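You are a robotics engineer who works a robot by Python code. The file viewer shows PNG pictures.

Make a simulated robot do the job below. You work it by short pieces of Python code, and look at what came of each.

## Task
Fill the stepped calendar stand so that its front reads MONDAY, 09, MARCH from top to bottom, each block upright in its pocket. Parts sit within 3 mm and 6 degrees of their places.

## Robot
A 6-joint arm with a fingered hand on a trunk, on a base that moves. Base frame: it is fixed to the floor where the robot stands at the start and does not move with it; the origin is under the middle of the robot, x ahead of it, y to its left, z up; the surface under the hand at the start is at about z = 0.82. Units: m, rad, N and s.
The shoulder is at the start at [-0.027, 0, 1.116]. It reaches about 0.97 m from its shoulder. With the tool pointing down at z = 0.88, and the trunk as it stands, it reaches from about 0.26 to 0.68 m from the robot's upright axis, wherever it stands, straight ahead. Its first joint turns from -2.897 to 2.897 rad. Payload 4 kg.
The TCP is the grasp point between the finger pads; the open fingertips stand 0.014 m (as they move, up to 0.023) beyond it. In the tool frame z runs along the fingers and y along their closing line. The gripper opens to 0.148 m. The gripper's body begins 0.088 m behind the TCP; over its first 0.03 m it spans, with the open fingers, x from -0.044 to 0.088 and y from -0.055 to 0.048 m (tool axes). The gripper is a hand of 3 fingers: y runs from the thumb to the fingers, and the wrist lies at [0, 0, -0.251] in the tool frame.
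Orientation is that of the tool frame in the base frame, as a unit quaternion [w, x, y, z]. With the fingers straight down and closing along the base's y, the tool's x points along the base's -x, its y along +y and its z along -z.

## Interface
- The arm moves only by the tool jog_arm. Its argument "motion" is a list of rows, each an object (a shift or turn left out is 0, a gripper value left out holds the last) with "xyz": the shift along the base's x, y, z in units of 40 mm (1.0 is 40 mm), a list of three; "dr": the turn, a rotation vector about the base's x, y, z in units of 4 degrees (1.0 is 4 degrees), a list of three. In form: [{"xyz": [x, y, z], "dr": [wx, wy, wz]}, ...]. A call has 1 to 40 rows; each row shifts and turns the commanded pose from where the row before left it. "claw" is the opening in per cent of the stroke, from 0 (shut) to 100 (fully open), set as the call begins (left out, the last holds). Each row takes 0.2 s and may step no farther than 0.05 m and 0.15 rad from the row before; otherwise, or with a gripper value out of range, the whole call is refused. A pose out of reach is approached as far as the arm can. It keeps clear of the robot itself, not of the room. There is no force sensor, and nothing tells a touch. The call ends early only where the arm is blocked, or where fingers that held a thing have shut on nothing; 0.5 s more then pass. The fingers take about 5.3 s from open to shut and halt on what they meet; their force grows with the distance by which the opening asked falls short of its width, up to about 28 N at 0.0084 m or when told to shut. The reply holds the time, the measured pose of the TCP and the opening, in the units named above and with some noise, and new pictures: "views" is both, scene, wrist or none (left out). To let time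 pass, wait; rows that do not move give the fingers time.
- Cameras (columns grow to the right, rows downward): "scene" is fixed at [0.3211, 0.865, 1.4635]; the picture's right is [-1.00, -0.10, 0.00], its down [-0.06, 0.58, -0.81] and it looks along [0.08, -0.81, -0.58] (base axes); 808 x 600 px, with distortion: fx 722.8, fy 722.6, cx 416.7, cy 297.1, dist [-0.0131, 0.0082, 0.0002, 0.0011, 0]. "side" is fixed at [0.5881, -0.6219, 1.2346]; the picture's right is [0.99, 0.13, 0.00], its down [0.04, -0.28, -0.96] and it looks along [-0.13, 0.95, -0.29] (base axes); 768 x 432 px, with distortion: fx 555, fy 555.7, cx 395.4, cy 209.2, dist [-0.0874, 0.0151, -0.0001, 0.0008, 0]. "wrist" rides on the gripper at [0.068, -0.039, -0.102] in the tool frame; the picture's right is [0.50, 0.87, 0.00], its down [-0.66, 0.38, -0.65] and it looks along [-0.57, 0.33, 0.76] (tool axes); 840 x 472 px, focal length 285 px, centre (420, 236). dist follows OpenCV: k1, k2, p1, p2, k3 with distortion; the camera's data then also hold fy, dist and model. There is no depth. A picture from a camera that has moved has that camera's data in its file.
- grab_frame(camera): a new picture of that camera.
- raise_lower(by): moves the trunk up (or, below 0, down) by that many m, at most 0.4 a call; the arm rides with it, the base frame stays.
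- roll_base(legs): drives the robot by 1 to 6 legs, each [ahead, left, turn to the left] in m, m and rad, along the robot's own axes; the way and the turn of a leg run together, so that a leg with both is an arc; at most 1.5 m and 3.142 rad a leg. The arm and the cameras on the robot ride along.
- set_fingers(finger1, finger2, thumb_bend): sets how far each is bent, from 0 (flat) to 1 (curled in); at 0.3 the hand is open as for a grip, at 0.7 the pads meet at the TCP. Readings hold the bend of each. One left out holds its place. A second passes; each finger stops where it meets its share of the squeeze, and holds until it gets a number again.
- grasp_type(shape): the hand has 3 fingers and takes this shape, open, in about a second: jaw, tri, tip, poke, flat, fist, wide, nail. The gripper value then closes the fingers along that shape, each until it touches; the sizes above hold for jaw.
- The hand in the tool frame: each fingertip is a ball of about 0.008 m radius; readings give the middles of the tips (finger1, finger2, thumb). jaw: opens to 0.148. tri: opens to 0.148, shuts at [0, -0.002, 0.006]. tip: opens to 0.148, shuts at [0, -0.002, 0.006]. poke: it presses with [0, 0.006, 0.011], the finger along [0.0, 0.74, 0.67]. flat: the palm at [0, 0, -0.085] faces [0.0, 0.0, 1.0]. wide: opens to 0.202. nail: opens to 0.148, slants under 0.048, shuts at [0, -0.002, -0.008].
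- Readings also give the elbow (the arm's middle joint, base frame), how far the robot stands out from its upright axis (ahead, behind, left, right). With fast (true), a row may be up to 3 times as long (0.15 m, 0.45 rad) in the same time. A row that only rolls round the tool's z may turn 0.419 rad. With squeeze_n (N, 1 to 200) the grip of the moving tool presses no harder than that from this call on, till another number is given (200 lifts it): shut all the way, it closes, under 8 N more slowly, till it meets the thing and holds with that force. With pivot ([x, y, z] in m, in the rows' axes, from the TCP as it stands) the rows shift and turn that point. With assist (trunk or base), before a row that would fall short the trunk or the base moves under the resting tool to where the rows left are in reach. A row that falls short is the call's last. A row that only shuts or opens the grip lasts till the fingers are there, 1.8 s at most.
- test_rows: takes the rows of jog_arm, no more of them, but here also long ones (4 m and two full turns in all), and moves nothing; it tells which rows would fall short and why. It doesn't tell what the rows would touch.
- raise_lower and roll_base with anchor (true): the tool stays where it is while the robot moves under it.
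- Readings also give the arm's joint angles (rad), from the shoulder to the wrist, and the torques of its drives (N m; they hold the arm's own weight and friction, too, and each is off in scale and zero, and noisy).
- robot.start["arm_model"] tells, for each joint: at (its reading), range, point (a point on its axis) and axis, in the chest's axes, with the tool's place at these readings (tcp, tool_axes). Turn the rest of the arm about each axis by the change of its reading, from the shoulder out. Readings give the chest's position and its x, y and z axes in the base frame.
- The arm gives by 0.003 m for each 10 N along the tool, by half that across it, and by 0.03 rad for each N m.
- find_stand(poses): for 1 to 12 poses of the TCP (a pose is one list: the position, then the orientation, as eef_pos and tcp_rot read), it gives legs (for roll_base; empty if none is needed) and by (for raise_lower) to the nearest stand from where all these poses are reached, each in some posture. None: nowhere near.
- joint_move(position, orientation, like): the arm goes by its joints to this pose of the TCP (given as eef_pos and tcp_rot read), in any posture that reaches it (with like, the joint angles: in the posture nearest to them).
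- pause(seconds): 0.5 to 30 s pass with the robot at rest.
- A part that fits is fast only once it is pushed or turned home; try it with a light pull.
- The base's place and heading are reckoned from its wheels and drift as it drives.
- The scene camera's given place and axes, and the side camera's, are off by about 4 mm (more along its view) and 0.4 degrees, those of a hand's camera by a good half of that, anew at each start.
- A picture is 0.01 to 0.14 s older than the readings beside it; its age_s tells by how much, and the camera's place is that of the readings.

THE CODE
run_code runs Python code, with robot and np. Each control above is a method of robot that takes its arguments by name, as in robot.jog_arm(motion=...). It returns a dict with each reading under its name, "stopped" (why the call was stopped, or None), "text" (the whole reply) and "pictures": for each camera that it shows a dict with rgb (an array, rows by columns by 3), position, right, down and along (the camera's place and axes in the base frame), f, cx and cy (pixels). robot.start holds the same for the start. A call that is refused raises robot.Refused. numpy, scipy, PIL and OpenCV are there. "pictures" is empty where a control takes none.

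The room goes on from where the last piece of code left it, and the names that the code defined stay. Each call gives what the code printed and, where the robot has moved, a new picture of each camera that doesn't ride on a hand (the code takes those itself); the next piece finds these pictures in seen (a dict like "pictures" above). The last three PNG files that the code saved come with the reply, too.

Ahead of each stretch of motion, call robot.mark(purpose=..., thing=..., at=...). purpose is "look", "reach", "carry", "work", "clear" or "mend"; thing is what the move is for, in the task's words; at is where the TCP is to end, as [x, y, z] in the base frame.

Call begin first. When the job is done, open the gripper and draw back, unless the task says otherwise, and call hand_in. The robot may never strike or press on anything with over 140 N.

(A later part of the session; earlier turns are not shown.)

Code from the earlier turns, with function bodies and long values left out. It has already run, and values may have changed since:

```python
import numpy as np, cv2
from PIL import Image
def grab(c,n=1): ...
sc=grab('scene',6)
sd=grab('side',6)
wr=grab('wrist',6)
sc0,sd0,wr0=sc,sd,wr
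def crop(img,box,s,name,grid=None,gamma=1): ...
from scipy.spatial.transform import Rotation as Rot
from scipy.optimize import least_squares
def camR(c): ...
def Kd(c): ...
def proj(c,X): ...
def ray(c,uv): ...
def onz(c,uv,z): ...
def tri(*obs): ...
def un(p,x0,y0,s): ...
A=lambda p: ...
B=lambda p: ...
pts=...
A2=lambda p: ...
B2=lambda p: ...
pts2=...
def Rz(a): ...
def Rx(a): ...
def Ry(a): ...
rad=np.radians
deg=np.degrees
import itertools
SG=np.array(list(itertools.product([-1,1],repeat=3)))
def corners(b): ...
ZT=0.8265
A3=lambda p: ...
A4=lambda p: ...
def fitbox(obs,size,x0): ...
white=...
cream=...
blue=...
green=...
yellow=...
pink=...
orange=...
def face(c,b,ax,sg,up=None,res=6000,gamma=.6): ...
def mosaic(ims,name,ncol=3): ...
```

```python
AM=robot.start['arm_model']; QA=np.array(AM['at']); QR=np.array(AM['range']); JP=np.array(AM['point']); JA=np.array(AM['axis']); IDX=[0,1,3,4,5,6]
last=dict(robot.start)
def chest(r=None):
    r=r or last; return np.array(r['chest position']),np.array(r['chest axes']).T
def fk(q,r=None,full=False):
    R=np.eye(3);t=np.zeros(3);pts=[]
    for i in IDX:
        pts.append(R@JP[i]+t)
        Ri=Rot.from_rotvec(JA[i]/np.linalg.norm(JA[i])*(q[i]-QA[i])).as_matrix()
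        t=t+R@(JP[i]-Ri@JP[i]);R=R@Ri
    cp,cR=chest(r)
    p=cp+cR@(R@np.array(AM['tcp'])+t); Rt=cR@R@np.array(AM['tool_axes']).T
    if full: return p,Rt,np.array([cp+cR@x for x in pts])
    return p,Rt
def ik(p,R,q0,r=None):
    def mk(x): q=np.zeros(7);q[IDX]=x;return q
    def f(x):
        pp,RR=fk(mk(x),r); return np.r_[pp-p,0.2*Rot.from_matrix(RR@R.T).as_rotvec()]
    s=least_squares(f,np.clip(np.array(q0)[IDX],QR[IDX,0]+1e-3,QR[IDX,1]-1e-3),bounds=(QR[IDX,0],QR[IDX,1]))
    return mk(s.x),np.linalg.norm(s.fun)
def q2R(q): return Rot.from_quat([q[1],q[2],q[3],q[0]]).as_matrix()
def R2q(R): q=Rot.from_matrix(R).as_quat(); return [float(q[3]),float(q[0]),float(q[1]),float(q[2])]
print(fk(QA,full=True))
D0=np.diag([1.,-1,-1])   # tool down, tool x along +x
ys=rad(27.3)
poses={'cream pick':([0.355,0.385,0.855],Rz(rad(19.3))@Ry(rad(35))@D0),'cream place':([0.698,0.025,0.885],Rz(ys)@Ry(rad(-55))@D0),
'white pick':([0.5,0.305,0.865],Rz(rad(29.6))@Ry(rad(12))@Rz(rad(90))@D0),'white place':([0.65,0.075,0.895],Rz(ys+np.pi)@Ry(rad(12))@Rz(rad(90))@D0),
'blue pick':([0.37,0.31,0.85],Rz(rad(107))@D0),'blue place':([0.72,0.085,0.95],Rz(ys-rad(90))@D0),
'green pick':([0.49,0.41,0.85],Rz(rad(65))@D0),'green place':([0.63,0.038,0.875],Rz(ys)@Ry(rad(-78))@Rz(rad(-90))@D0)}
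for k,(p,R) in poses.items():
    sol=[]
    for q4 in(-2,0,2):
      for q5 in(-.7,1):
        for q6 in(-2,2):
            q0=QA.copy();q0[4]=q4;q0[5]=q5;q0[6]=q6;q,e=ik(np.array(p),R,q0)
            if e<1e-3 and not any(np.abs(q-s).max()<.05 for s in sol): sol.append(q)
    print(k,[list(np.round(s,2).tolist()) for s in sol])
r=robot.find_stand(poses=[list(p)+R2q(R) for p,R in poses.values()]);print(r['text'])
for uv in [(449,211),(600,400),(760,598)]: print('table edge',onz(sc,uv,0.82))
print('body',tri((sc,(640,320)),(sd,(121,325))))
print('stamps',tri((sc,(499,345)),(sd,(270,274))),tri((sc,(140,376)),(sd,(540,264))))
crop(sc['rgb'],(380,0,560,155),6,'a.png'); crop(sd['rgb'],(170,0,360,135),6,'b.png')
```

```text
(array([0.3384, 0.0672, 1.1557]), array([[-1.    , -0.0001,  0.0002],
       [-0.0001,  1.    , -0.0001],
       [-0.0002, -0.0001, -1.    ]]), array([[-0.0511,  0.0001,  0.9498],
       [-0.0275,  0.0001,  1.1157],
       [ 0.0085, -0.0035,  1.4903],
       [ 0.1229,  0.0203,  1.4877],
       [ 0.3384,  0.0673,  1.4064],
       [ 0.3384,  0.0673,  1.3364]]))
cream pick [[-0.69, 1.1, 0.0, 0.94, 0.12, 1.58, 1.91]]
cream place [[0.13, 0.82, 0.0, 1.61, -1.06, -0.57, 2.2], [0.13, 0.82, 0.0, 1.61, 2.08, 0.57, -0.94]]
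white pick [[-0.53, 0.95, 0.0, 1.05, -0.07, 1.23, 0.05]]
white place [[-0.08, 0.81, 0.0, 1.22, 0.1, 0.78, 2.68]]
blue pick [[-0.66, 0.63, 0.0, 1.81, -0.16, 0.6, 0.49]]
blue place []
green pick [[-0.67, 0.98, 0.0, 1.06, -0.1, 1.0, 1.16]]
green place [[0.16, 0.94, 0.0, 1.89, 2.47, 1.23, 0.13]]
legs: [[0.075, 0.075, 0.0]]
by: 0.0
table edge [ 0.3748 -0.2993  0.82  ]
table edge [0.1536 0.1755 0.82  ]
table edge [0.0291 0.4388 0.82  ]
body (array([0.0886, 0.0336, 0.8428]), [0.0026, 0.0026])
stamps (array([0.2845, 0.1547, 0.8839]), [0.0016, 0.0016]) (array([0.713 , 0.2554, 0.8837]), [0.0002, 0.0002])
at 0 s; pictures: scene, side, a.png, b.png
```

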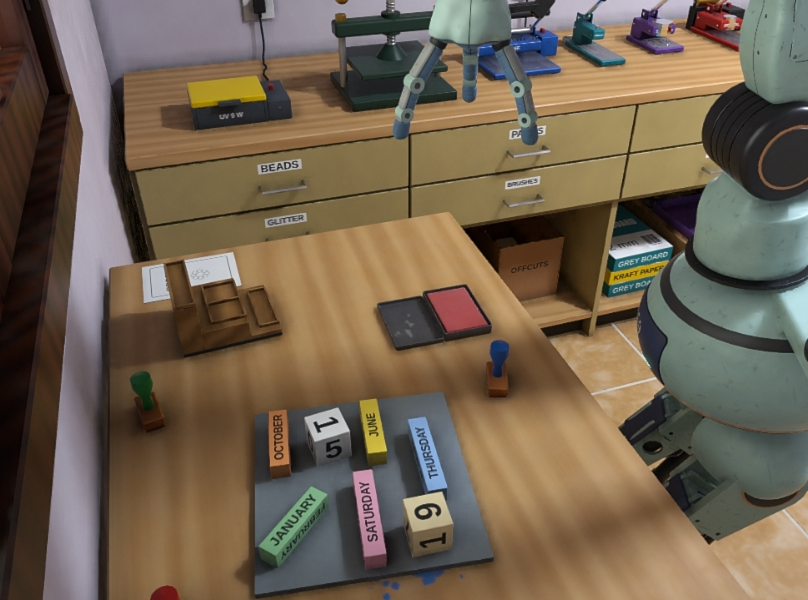

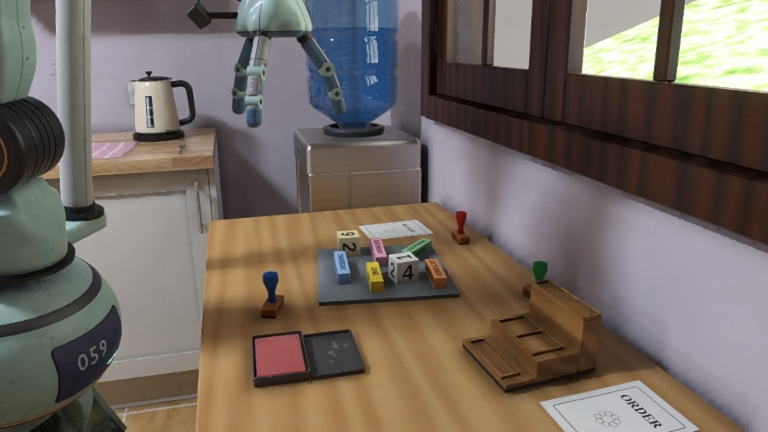

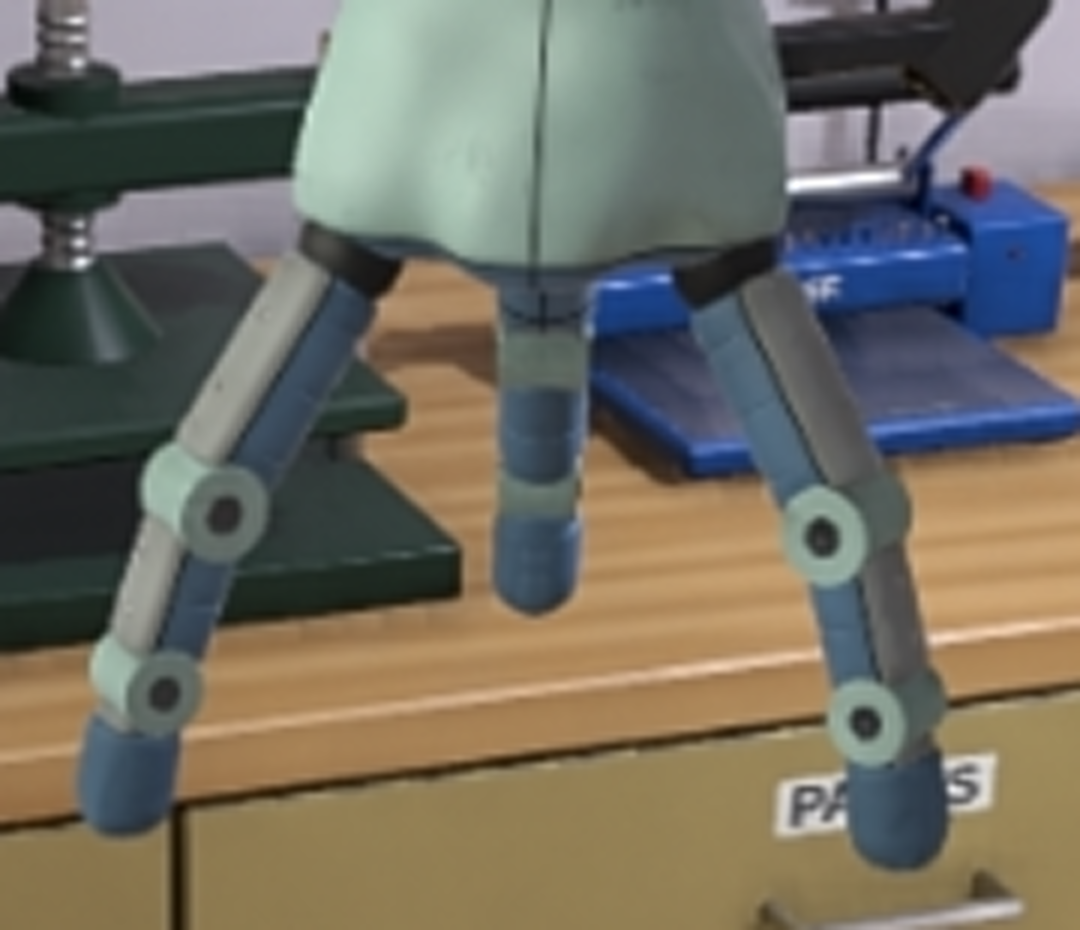

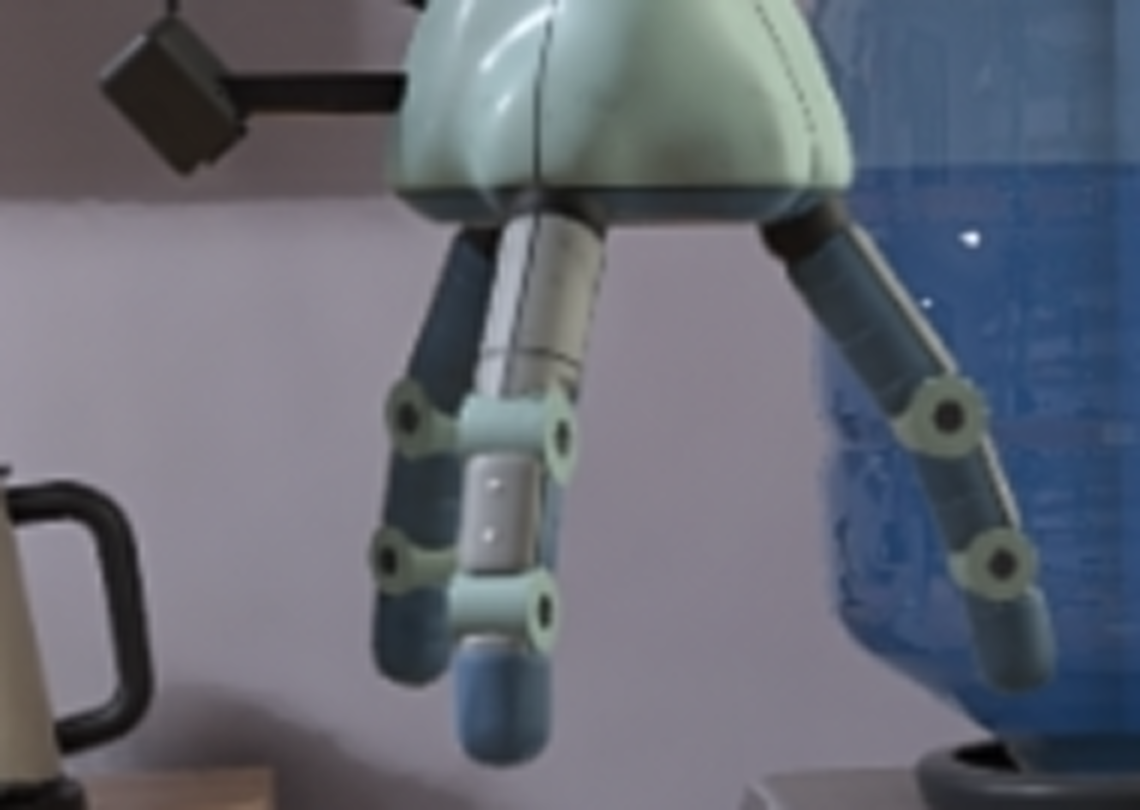

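```python
from scipy.spatial.transform import Slerp
from scipy.interpolate import PchipInterpolator
def shifted(dx,dy):
    r=dict(last); r['chest position']=list(np.array(last['chest position'])+[dx,dy,0]); return r
poses['green pick2']=([0.49,0.41,0.85],Rz(rad(-115))@Rx(rad(10))@D0)
poses['blue place2']=([0.73,0.09,0.96],Rz(ys+rad(90))@D0)
rr=shifted(.065,0)
for k,(p,R) in poses.items():
    sol=[]
    for q4 in(-2,0,2):
      for q5 in(-.7,1):
        for q6 in(-2,2):
            q0=QA.copy();q0[4]=q4;q0[5]=q5;q0[6]=q6;q,e=ik(np.array(p),R,q0,rr)
            if e<1e-3 and not any(np.abs(q-s).max()<.05 for s in sol): sol.append(q)
    print(k,[list(np.round(s,2).tolist()) for s in sol])
# finger geometry: joints of finger2 in tool frame
A5=lambda p:un(p,380,0,6); B5=lambda p:un(p,170,0,6)
p0=np.array(last['eef_pos']);R0=q2R(last['tcp_rot'])
for n,a,b in [('base',(350,260),(805,228)),('j2',(205,500),(940,420)),('j3',(147,682),(993,565)),('tip',(126,790),(1015,652)),('f1tip',(900,822),(412,648)),('thumb',(535,572),(502,720))]:
    X,e=tri((sc,A5(a)),(sd,B5(b))); t=R0.T@(X-p0); print(n,t,np.hypot(t[0],t[1]),e)
for uv in [(637,320),(645,365),(665,400)]: print(onz(sc,uv,0.82),onz(sc,uv,0.80))
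crop(sc['rgb'],(560,200,808,600),2.5,'a.png',gamma=.6)
```

```text
cream pick [[-0.76, 0.96, 0.0, 1.25, 0.15, 1.39, 1.94]]
cream place [[0.14, 0.72, 0.0, 1.86, -0.9, -0.67, 1.98], [0.14, 0.72, 0.0, 1.86, 2.24, 0.67, -1.16]]
white pick [[-0.58, 0.81, 0.0, 1.37, -0.07, 1.06, 0.11]]
white place [[-0.09, 0.65, 0.0, 1.55, 0.11, 0.61, 2.67]]
blue pick [[-0.75, 0.56, 0.0, 2.0, -0.2, 0.5, 0.63]]
blue place [[-0.13, 0.92, 0.0, 0.8, -0.02, 1.28, 2.8]]
green pick [[-0.74, 0.85, 0.0, 1.35, -0.13, 0.85, 1.25]]
green place [[0.19, 0.9, 0.0, 2.1, 2.48, 1.37, 0.02]]
green pick2 [[-0.81, 0.82, 0.0, 1.42, -0.39, 0.78, -1.63], [-0.81, 0.82, 0.0, 1.42, 2.76, -0.77, 1.51]]
blue place2 [[-0.13, 0.97, 0.0, 0.67, -0.02, 1.36, -0.34]]
base [-0.0324  0.0386 -0.0855] 0.050408493221867266 [0.0018, 0.0018]
j2 [-0.0576  0.049  -0.0451] 0.0756285820320177 [0.0005, 0.0005]
j3 [-0.0677  0.0536 -0.013 ] 0.08634884194550045 [0.0004, 0.0004]
tip [-0.0715  0.0562  0.0067] 0.09097980586202681 [0.0003, 0.0003]
f1tip [0.07   0.0511 0.0078] 0.08668810783943329 [0.0022, 0.0022]
thumb [-0.0003 -0.0696  0.0078] 0.06964546748889036 [0.0024, 0.0024]
[0.0817 0.0006 0.82  ] [ 0.0743 -0.0262  0.8   ]
[0.0859 0.1011 0.82  ] [0.0786 0.0774 0.8   ]
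[0.0712 0.1675 0.82  ] [0.0635 0.1459 0.8   ]
at 0 s; pictures: a.png
```

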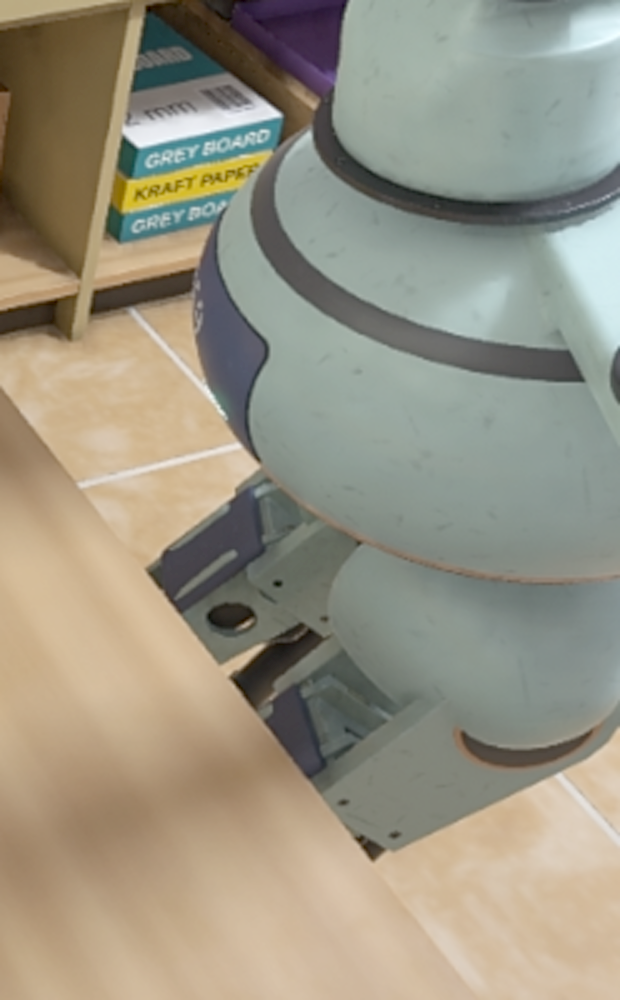

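```python
LOG=[]
def upd(r,show=True):
    global last
    last=dict(last); last.update({k:v for k,v in r.items() if k not in('pictures','text')}); LOG.append(dict(last))
    if show: print(r['text'])
    return r
robot.mark(purpose='reach',thing='number cube with the 9',at=[0.399,0.067,1.156])
r=upd(robot.roll_base(legs=[[0.06,0,0]]))
wr1=grab('wrist',4); wr1['last']=dict(last); wr0['last']=dict(robot.start)
print(wr1['position'],wr1['along'])
for i in range(4):
    g=grab('wrist'); print(g['position'],g['along'],g['right'])
crop(wr1['rgb'],(0,0,840,472),1.5,'c.png')
```

```text
clock: 1.3
eef_pos: [0.3994, 0.0667, 1.1555]
tcp_rot: [0.0, 0.0, 1.0, 0.0]
width: 0.1478
shape: jaw
bend: [0.3, 0.3, 0.3]
fingertips: [[0.0708, 0.0403, 0.0054], [-0.0703, 0.0409, 0.0063], [0.0002, -0.0824, 0.0057]]
joint angles: [-0.206, -0.148, 0.0, 1.934, -0.031, 1.218, -1.356]
joint torques: [-0.05, -8.56, 0.08, -5.78, 0.1, 0.0, 0.06]
elbow: [0.0689, -0.0027, 1.4904]
trunk travel left (down, up): [-0.267, 0.05]
robot x, y, heading: [0.0593, 0.0017, 0.001]
stands out: [0.422, 0.283, 0.347, 0.26]
chest position: [0.0038, -0.0013, 1.1209]
chest axes: [[0.99, 0.0003, -0.1413], [-0.0003, 1.0, 0.0], [0.1413, 0.0, 0.99]]
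[0.3302 0.0271 1.2584] [ 0.5668  0.3273 -0.7561]
[0.3302 0.0271 1.2584] [ 0.5668  0.3273 -0.7561] [-0.5001  0.8659  0.0001]
[0.3302 0.0271 1.2584] [ 0.5668  0.3273 -0.7561] [-0.5001  0.8659  0.0001]
[0.3302 0.0271 1.2584] [ 0.5668  0.3273 -0.7561] [-0.5001  0.8659  0.0001]
[0.3302 0.0271 1.2584] [ 0.5668  0.3273 -0.7561] [-0.5001  0.8659  0.0001]
at 1 s; pictures: scene, side, c.png
```

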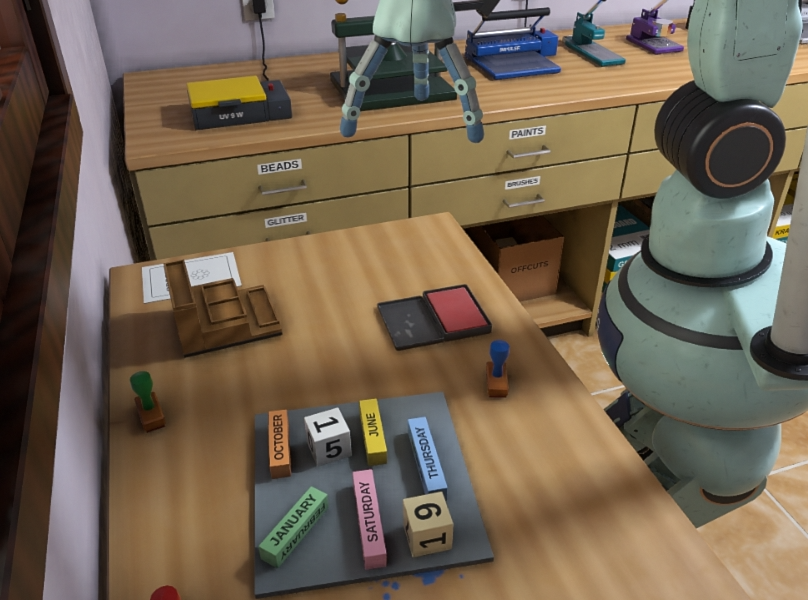

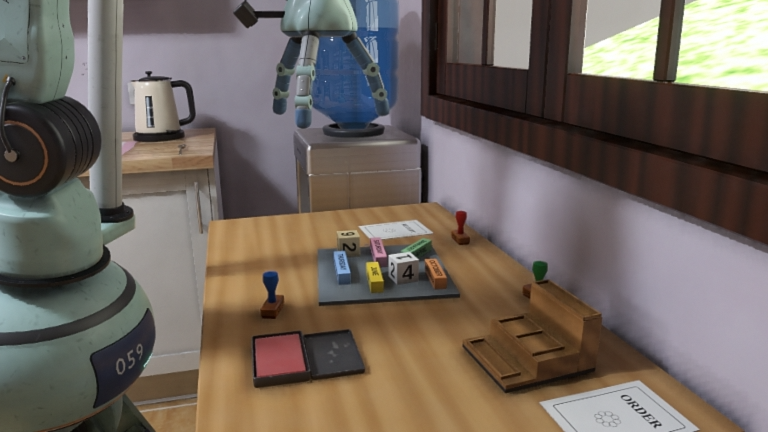

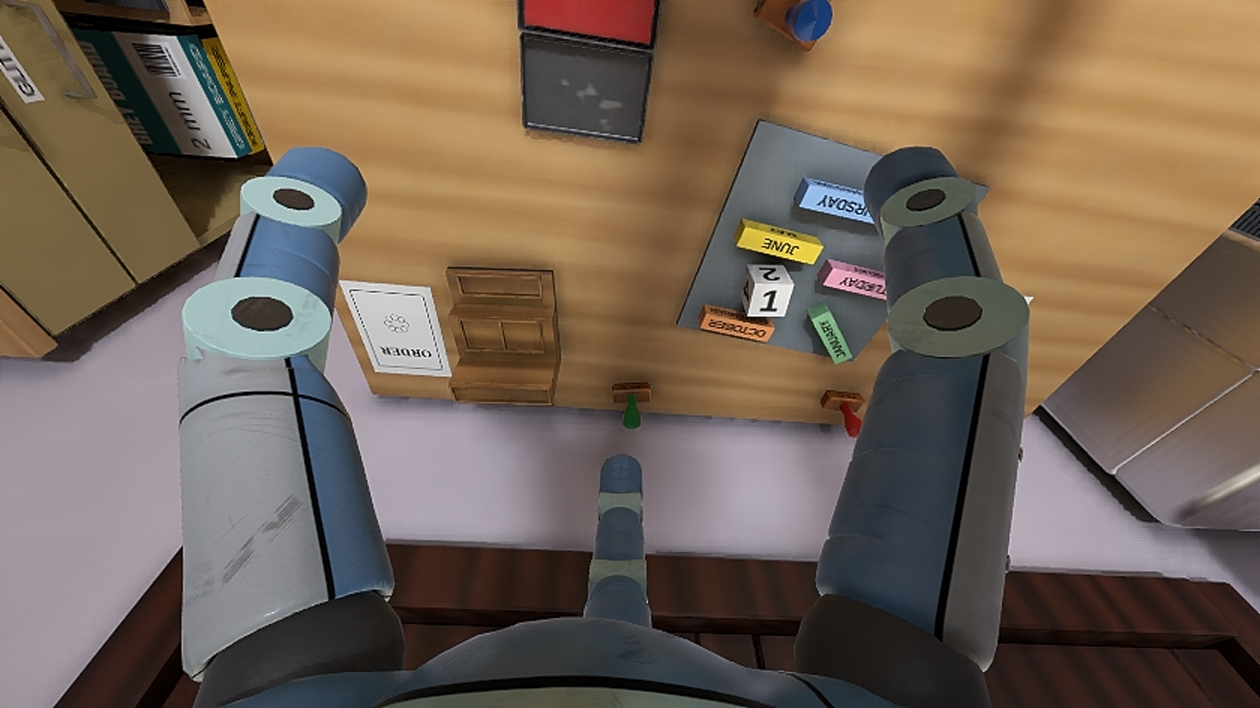

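```python
cmd=[np.array([0.399,0.067,1.156]),q2R([0,0,1,0])]
def plan(wps,v=0.04,w=0.13,ease=True,start=None,nmin=1):
    st=start or cmd
    Ps=np.array([st[0]]+[np.array(p,float) for p,R in wps]); Rs=[st[1]]+[R for p,R in wps]
    d=[max(np.linalg.norm(Ps[i+1]-Ps[i])/v,Rot.from_matrix(Rs[i+1]@Rs[i].T).magnitude()/w,1e-3) for i in range(len(wps))]
    t=np.r_[0,np.cumsum(d)]; fp=PchipInterpolator(t,Ps); fr=Slerp(t,Rot.from_matrix(Rs))
    n=max(nmin,int(np.ceil(t[-1]-1e-6)))
    while True:
        wt=np.ones(n)
        if ease and n>=4: wt[0]=.5;wt[-1]=.4;wt[-2]=.8
        s=np.clip(np.r_[0,np.cumsum(wt)]/wt.sum()*t[-1],0,t[-1])
        pp=fp(s);RR=fr(s).as_matrix()
        dp=np.diff(pp,axis=0);dr=np.array([Rot.from_matrix(RR[i+1]@RR[i].T).as_rotvec() for i in range(n)])
        if np.linalg.norm(dp,axis=1).max()<=min(.049,v*1.25) and np.linalg.norm(dr,axis=1).max()<=min(.148,w*1.15): break
        n+=1
    rows=[{'xyz':(a/.04).tolist(),'dr':(deg(b)/4).tolist()} for a,b in zip(dp,dr)]
    return rows,pp,RR
def joints_along(pp,RR,q=None):
    q=np.array(last['joint angles'] if q is None else q);out=[]
    for p,R in zip(pp,RR):
        q,e=ik(p,R,q);out.append(np.r_[q[IDX],e])
    return np.array(out)
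def go(wps,v=0.04,w=0.13,ease=True,nmin=1,**kw):
    rows,pp,RR=plan(wps,v,w,ease,nmin=nmin)
    r=upd(robot.jog_arm(motion=rows,**kw),False)
    cmd[0],cmd[1]=pp[-1],RR[-1]
    print('rows',len(rows),'stopped',r['stopped'],'t',r['clock'],'cmd',cmd[0],'err mm',(np.array(r['eef_pos'])-cmd[0])*1e3,'deg',deg(Rot.from_matrix(q2R(r['tcp_rot'])@cmd[1].T).as_rotvec()))
    print('  w',r['width'],r['bend'],r['fingertips'],'q',r['joint angles'],'tq',r['joint torques'],'chest',r['chest position'])
    LOG[-1]['cmd']=(cmd[0].copy(),cmd[1].copy())
    return r
SN=[]
def snap(n=4):
    d={c:grab(c,n) for c in('wrist','scene','side')}; d['last']=dict(last); d['cmd']=(cmd[0].copy(),cmd[1].copy()); SN.append(d); print('snap',len(SN)-1); return d
s=snap()
Rg=cream['R']@Ry(rad(35))@D0
pg=cream['c']+cream['R']@np.array([0.008,-0.022,0.010])
wps=[(pg+cream['R']@np.array([0.025,0,0.085]),Rg)]
rows,pp,RR=plan(wps); print(joints_along(pp,RR)[::3]); t=robot.test_rows(motion=rows); print(t['text'])
```

```text
snap 0
[[-0.2096 -0.148   1.9353 -0.0313  1.2157 -1.3521  0.    ]
 [-0.3913 -0.0778  1.9445 -0.1614  1.1872 -0.7932  0.    ]
 [-0.5545  0.0685  1.8831 -0.2523  1.2337 -0.1946  0.    ]
 [-0.6539  0.2493  1.7564 -0.2579  1.3276  0.306   0.    ]
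 [-0.7059  0.4372  1.5857 -0.2015  1.4377  0.7383  0.    ]
 [-0.7285  0.6171  1.3935 -0.1068  1.5418  1.1394  0.    ]
 [-0.7359  0.7809  1.2008  0.0102  1.6195  1.5357  0.    ]
 [-0.7386  0.9134  1.039   0.1273  1.6505  1.9113  0.    ]]
every row is in reach
fingertips at the last pose, as now bent (base frame): [[0.457, 0.374, 0.897], [0.348, 0.335, 0.979], [0.362, 0.471, 0.938]]
at 1 s; pictures: scene, side
```

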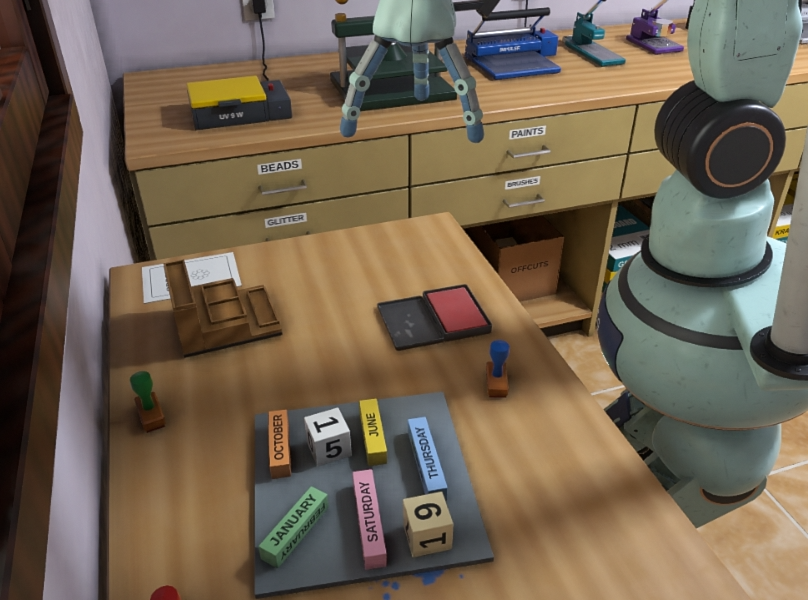

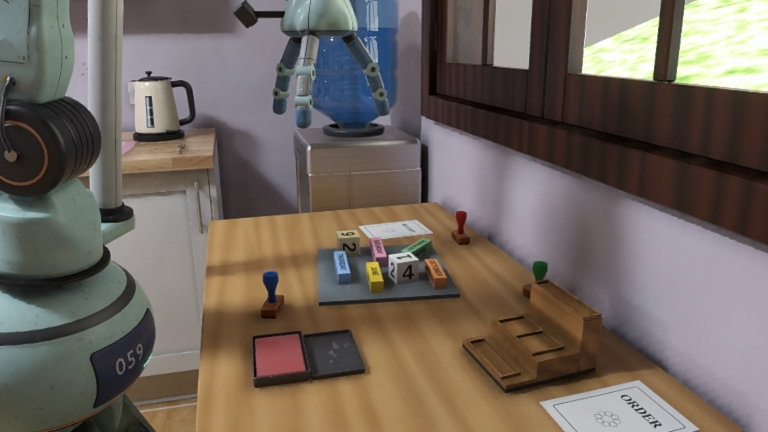

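```python
robot.mark(purpose='reach',thing='number cube with the 9',at=pg.round(4).tolist())
r=go(wps,claw=72)
s=snap()
crop(s['wrist']['rgb'],(0,0,840,472),2,'c.png')
print(s['wrist']['position'], cmd[0]+cmd[1]@np.array([0.068,-0.039,-0.102]))
```

```text
rows 22 stopped None t 6.1 cmd [0.3935 0.3947 0.9425] err mm [ 0.0669 -3.1189  0.8   ] deg [-0.1106  0.0498  0.2597]
  w 0.1057 [0.41, 0.41, 0.42] [[0.0529, 0.0309, 0.0065], [-0.053, 0.0308, 0.006], [0.0004, -0.0603, 0.0056]] q [-0.737, 0.925, 0.0, 1.028, 0.141, 1.649, 1.96] tq [-2.63, -22.65, 0.18, -5.56, 0.39, 0.41, 0.06] chest [0.0034, -0.0013, 1.1208]
snap 1
[0.4868 0.4681 0.987 ] [0.4884 0.4693 0.9871]
at 6 s; pictures: scene, side, c.png
```

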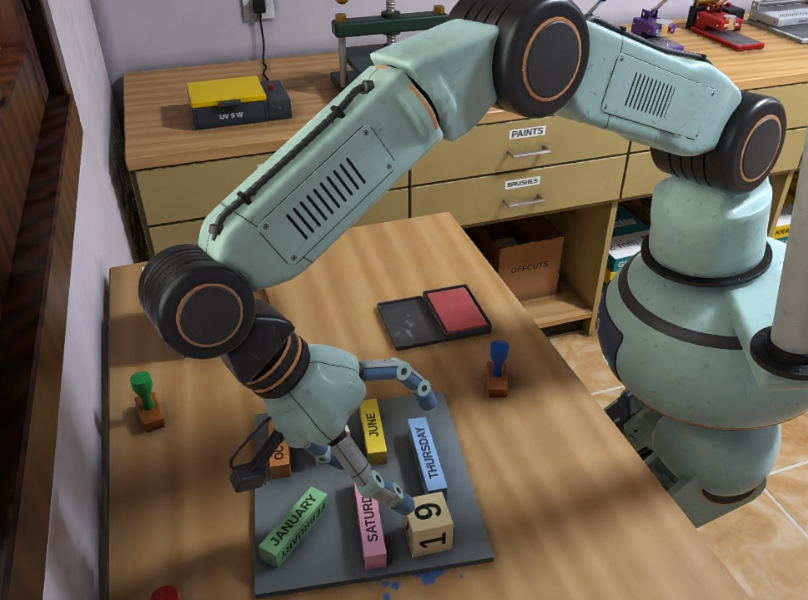

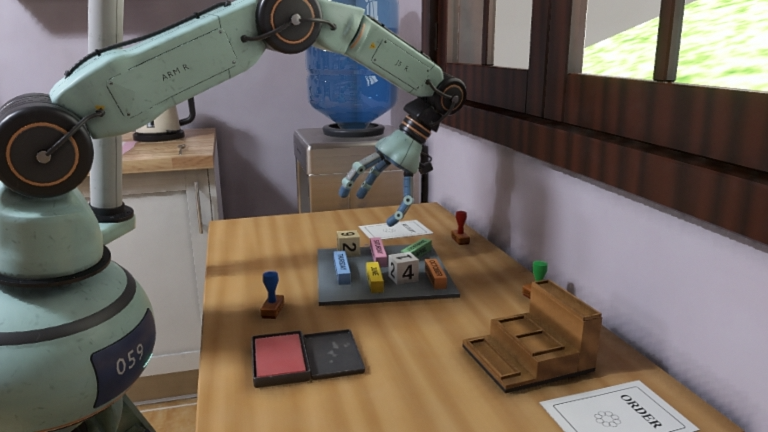

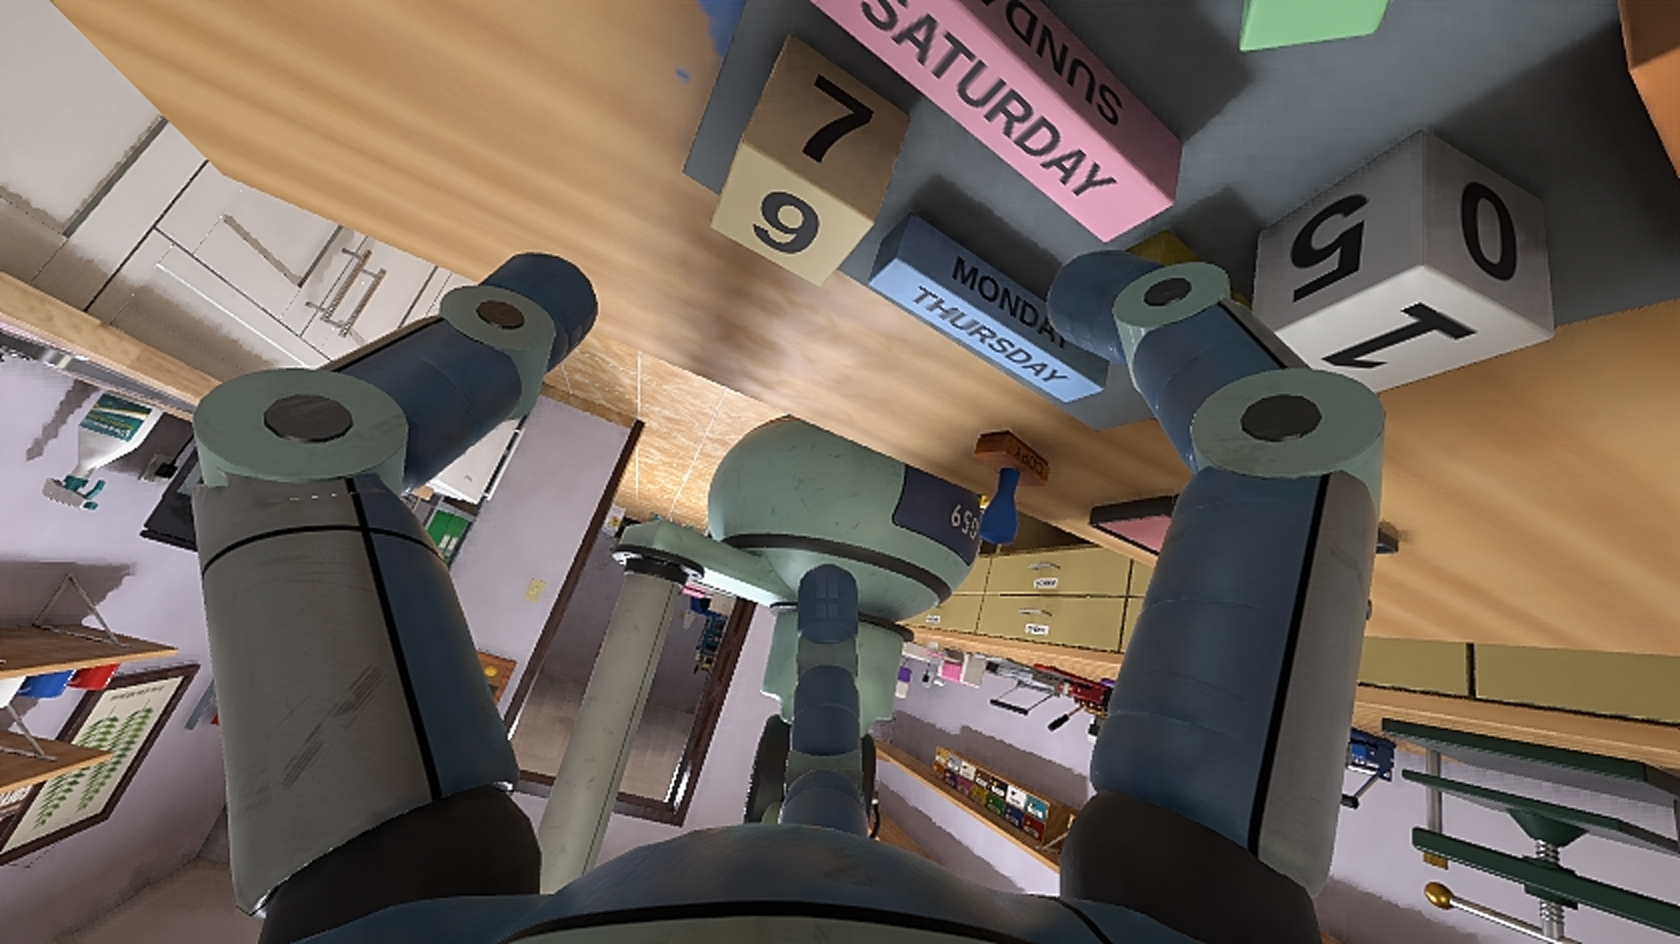

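```python
def fing(**kw):
    r=upd(robot.set_fingers(**kw),False); print('fingers',r['stopped'],r['clock'],r['width'],r['bend'],r['fingertips'],'err',(np.array(r['eef_pos'])-cmd[0])*1e3,r['joint torques']); LOG[-1]['cmd']=(cmd[0].copy(),cmd[1].copy()); return r
r=fing(finger1=0.64,finger2=0.64); print(r['text'])
s=snap()
crop(s['wrist']['rgb'],(0,0,840,472),2,'c.png')
crop(s['side']['rgb'],(310,110,470,270),6,'b.png')
crop(s['scene']['rgb'],(220,330,470,570),4,'a.png')
print(s['wrist']['position'], cmd[0]+cmd[1]@np.array([0.068,-0.039,-0.102]))
```

```text
fingers None 7.4 0.0578 [0.64, 0.64, 0.43] [[0.0169, 0.0101, 0.0055], [-0.0173, 0.01, 0.0061], [0.0004, -0.0603, 0.0056]] err [ 0.0669 -3.1189  0.6   ] [-2.1, -23.07, 0.15, -5.17, 0.33, 0.47, 0.05]
clock: 7.4
eef_pos: [0.3936, 0.3916, 0.9431]
tcp_rot: [0.052, 0.94, 0.162, -0.296]
width: 0.0578
shape: fingers
bend: [0.64, 0.64, 0.43]
fingertips: [[0.0169, 0.0101, 0.0055], [-0.0173, 0.01, 0.0061], [0.0004, -0.0603, 0.0056]]
joint angles: [-0.737, 0.923, 0.0, 1.03, 0.141, 1.648, 1.958]
joint torques: [-2.1, -23.07, 0.15, -5.17, 0.33, 0.47, 0.05]
elbow: [0.2944, 0.2162, 1.2774]
trunk travel left (down, up): [-0.267, 0.05]
robot x, y, heading: [0.0596, 0.0017, 0.001]
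stands out: [0.536, 0.284, 0.502, 0.26]
chest position: [0.0034, -0.0013, 1.1208]
chest axes: [[0.99, 0.0003, -0.1407], [-0.0003, 1.0, 0.0], [0.1407, 0.0, 0.99]]
snap 2
[0.4867 0.4682 0.987 ] [0.4884 0.4693 0.9871]
at 7 s; pictures: scene, side, c.png, b.png, a.png
```

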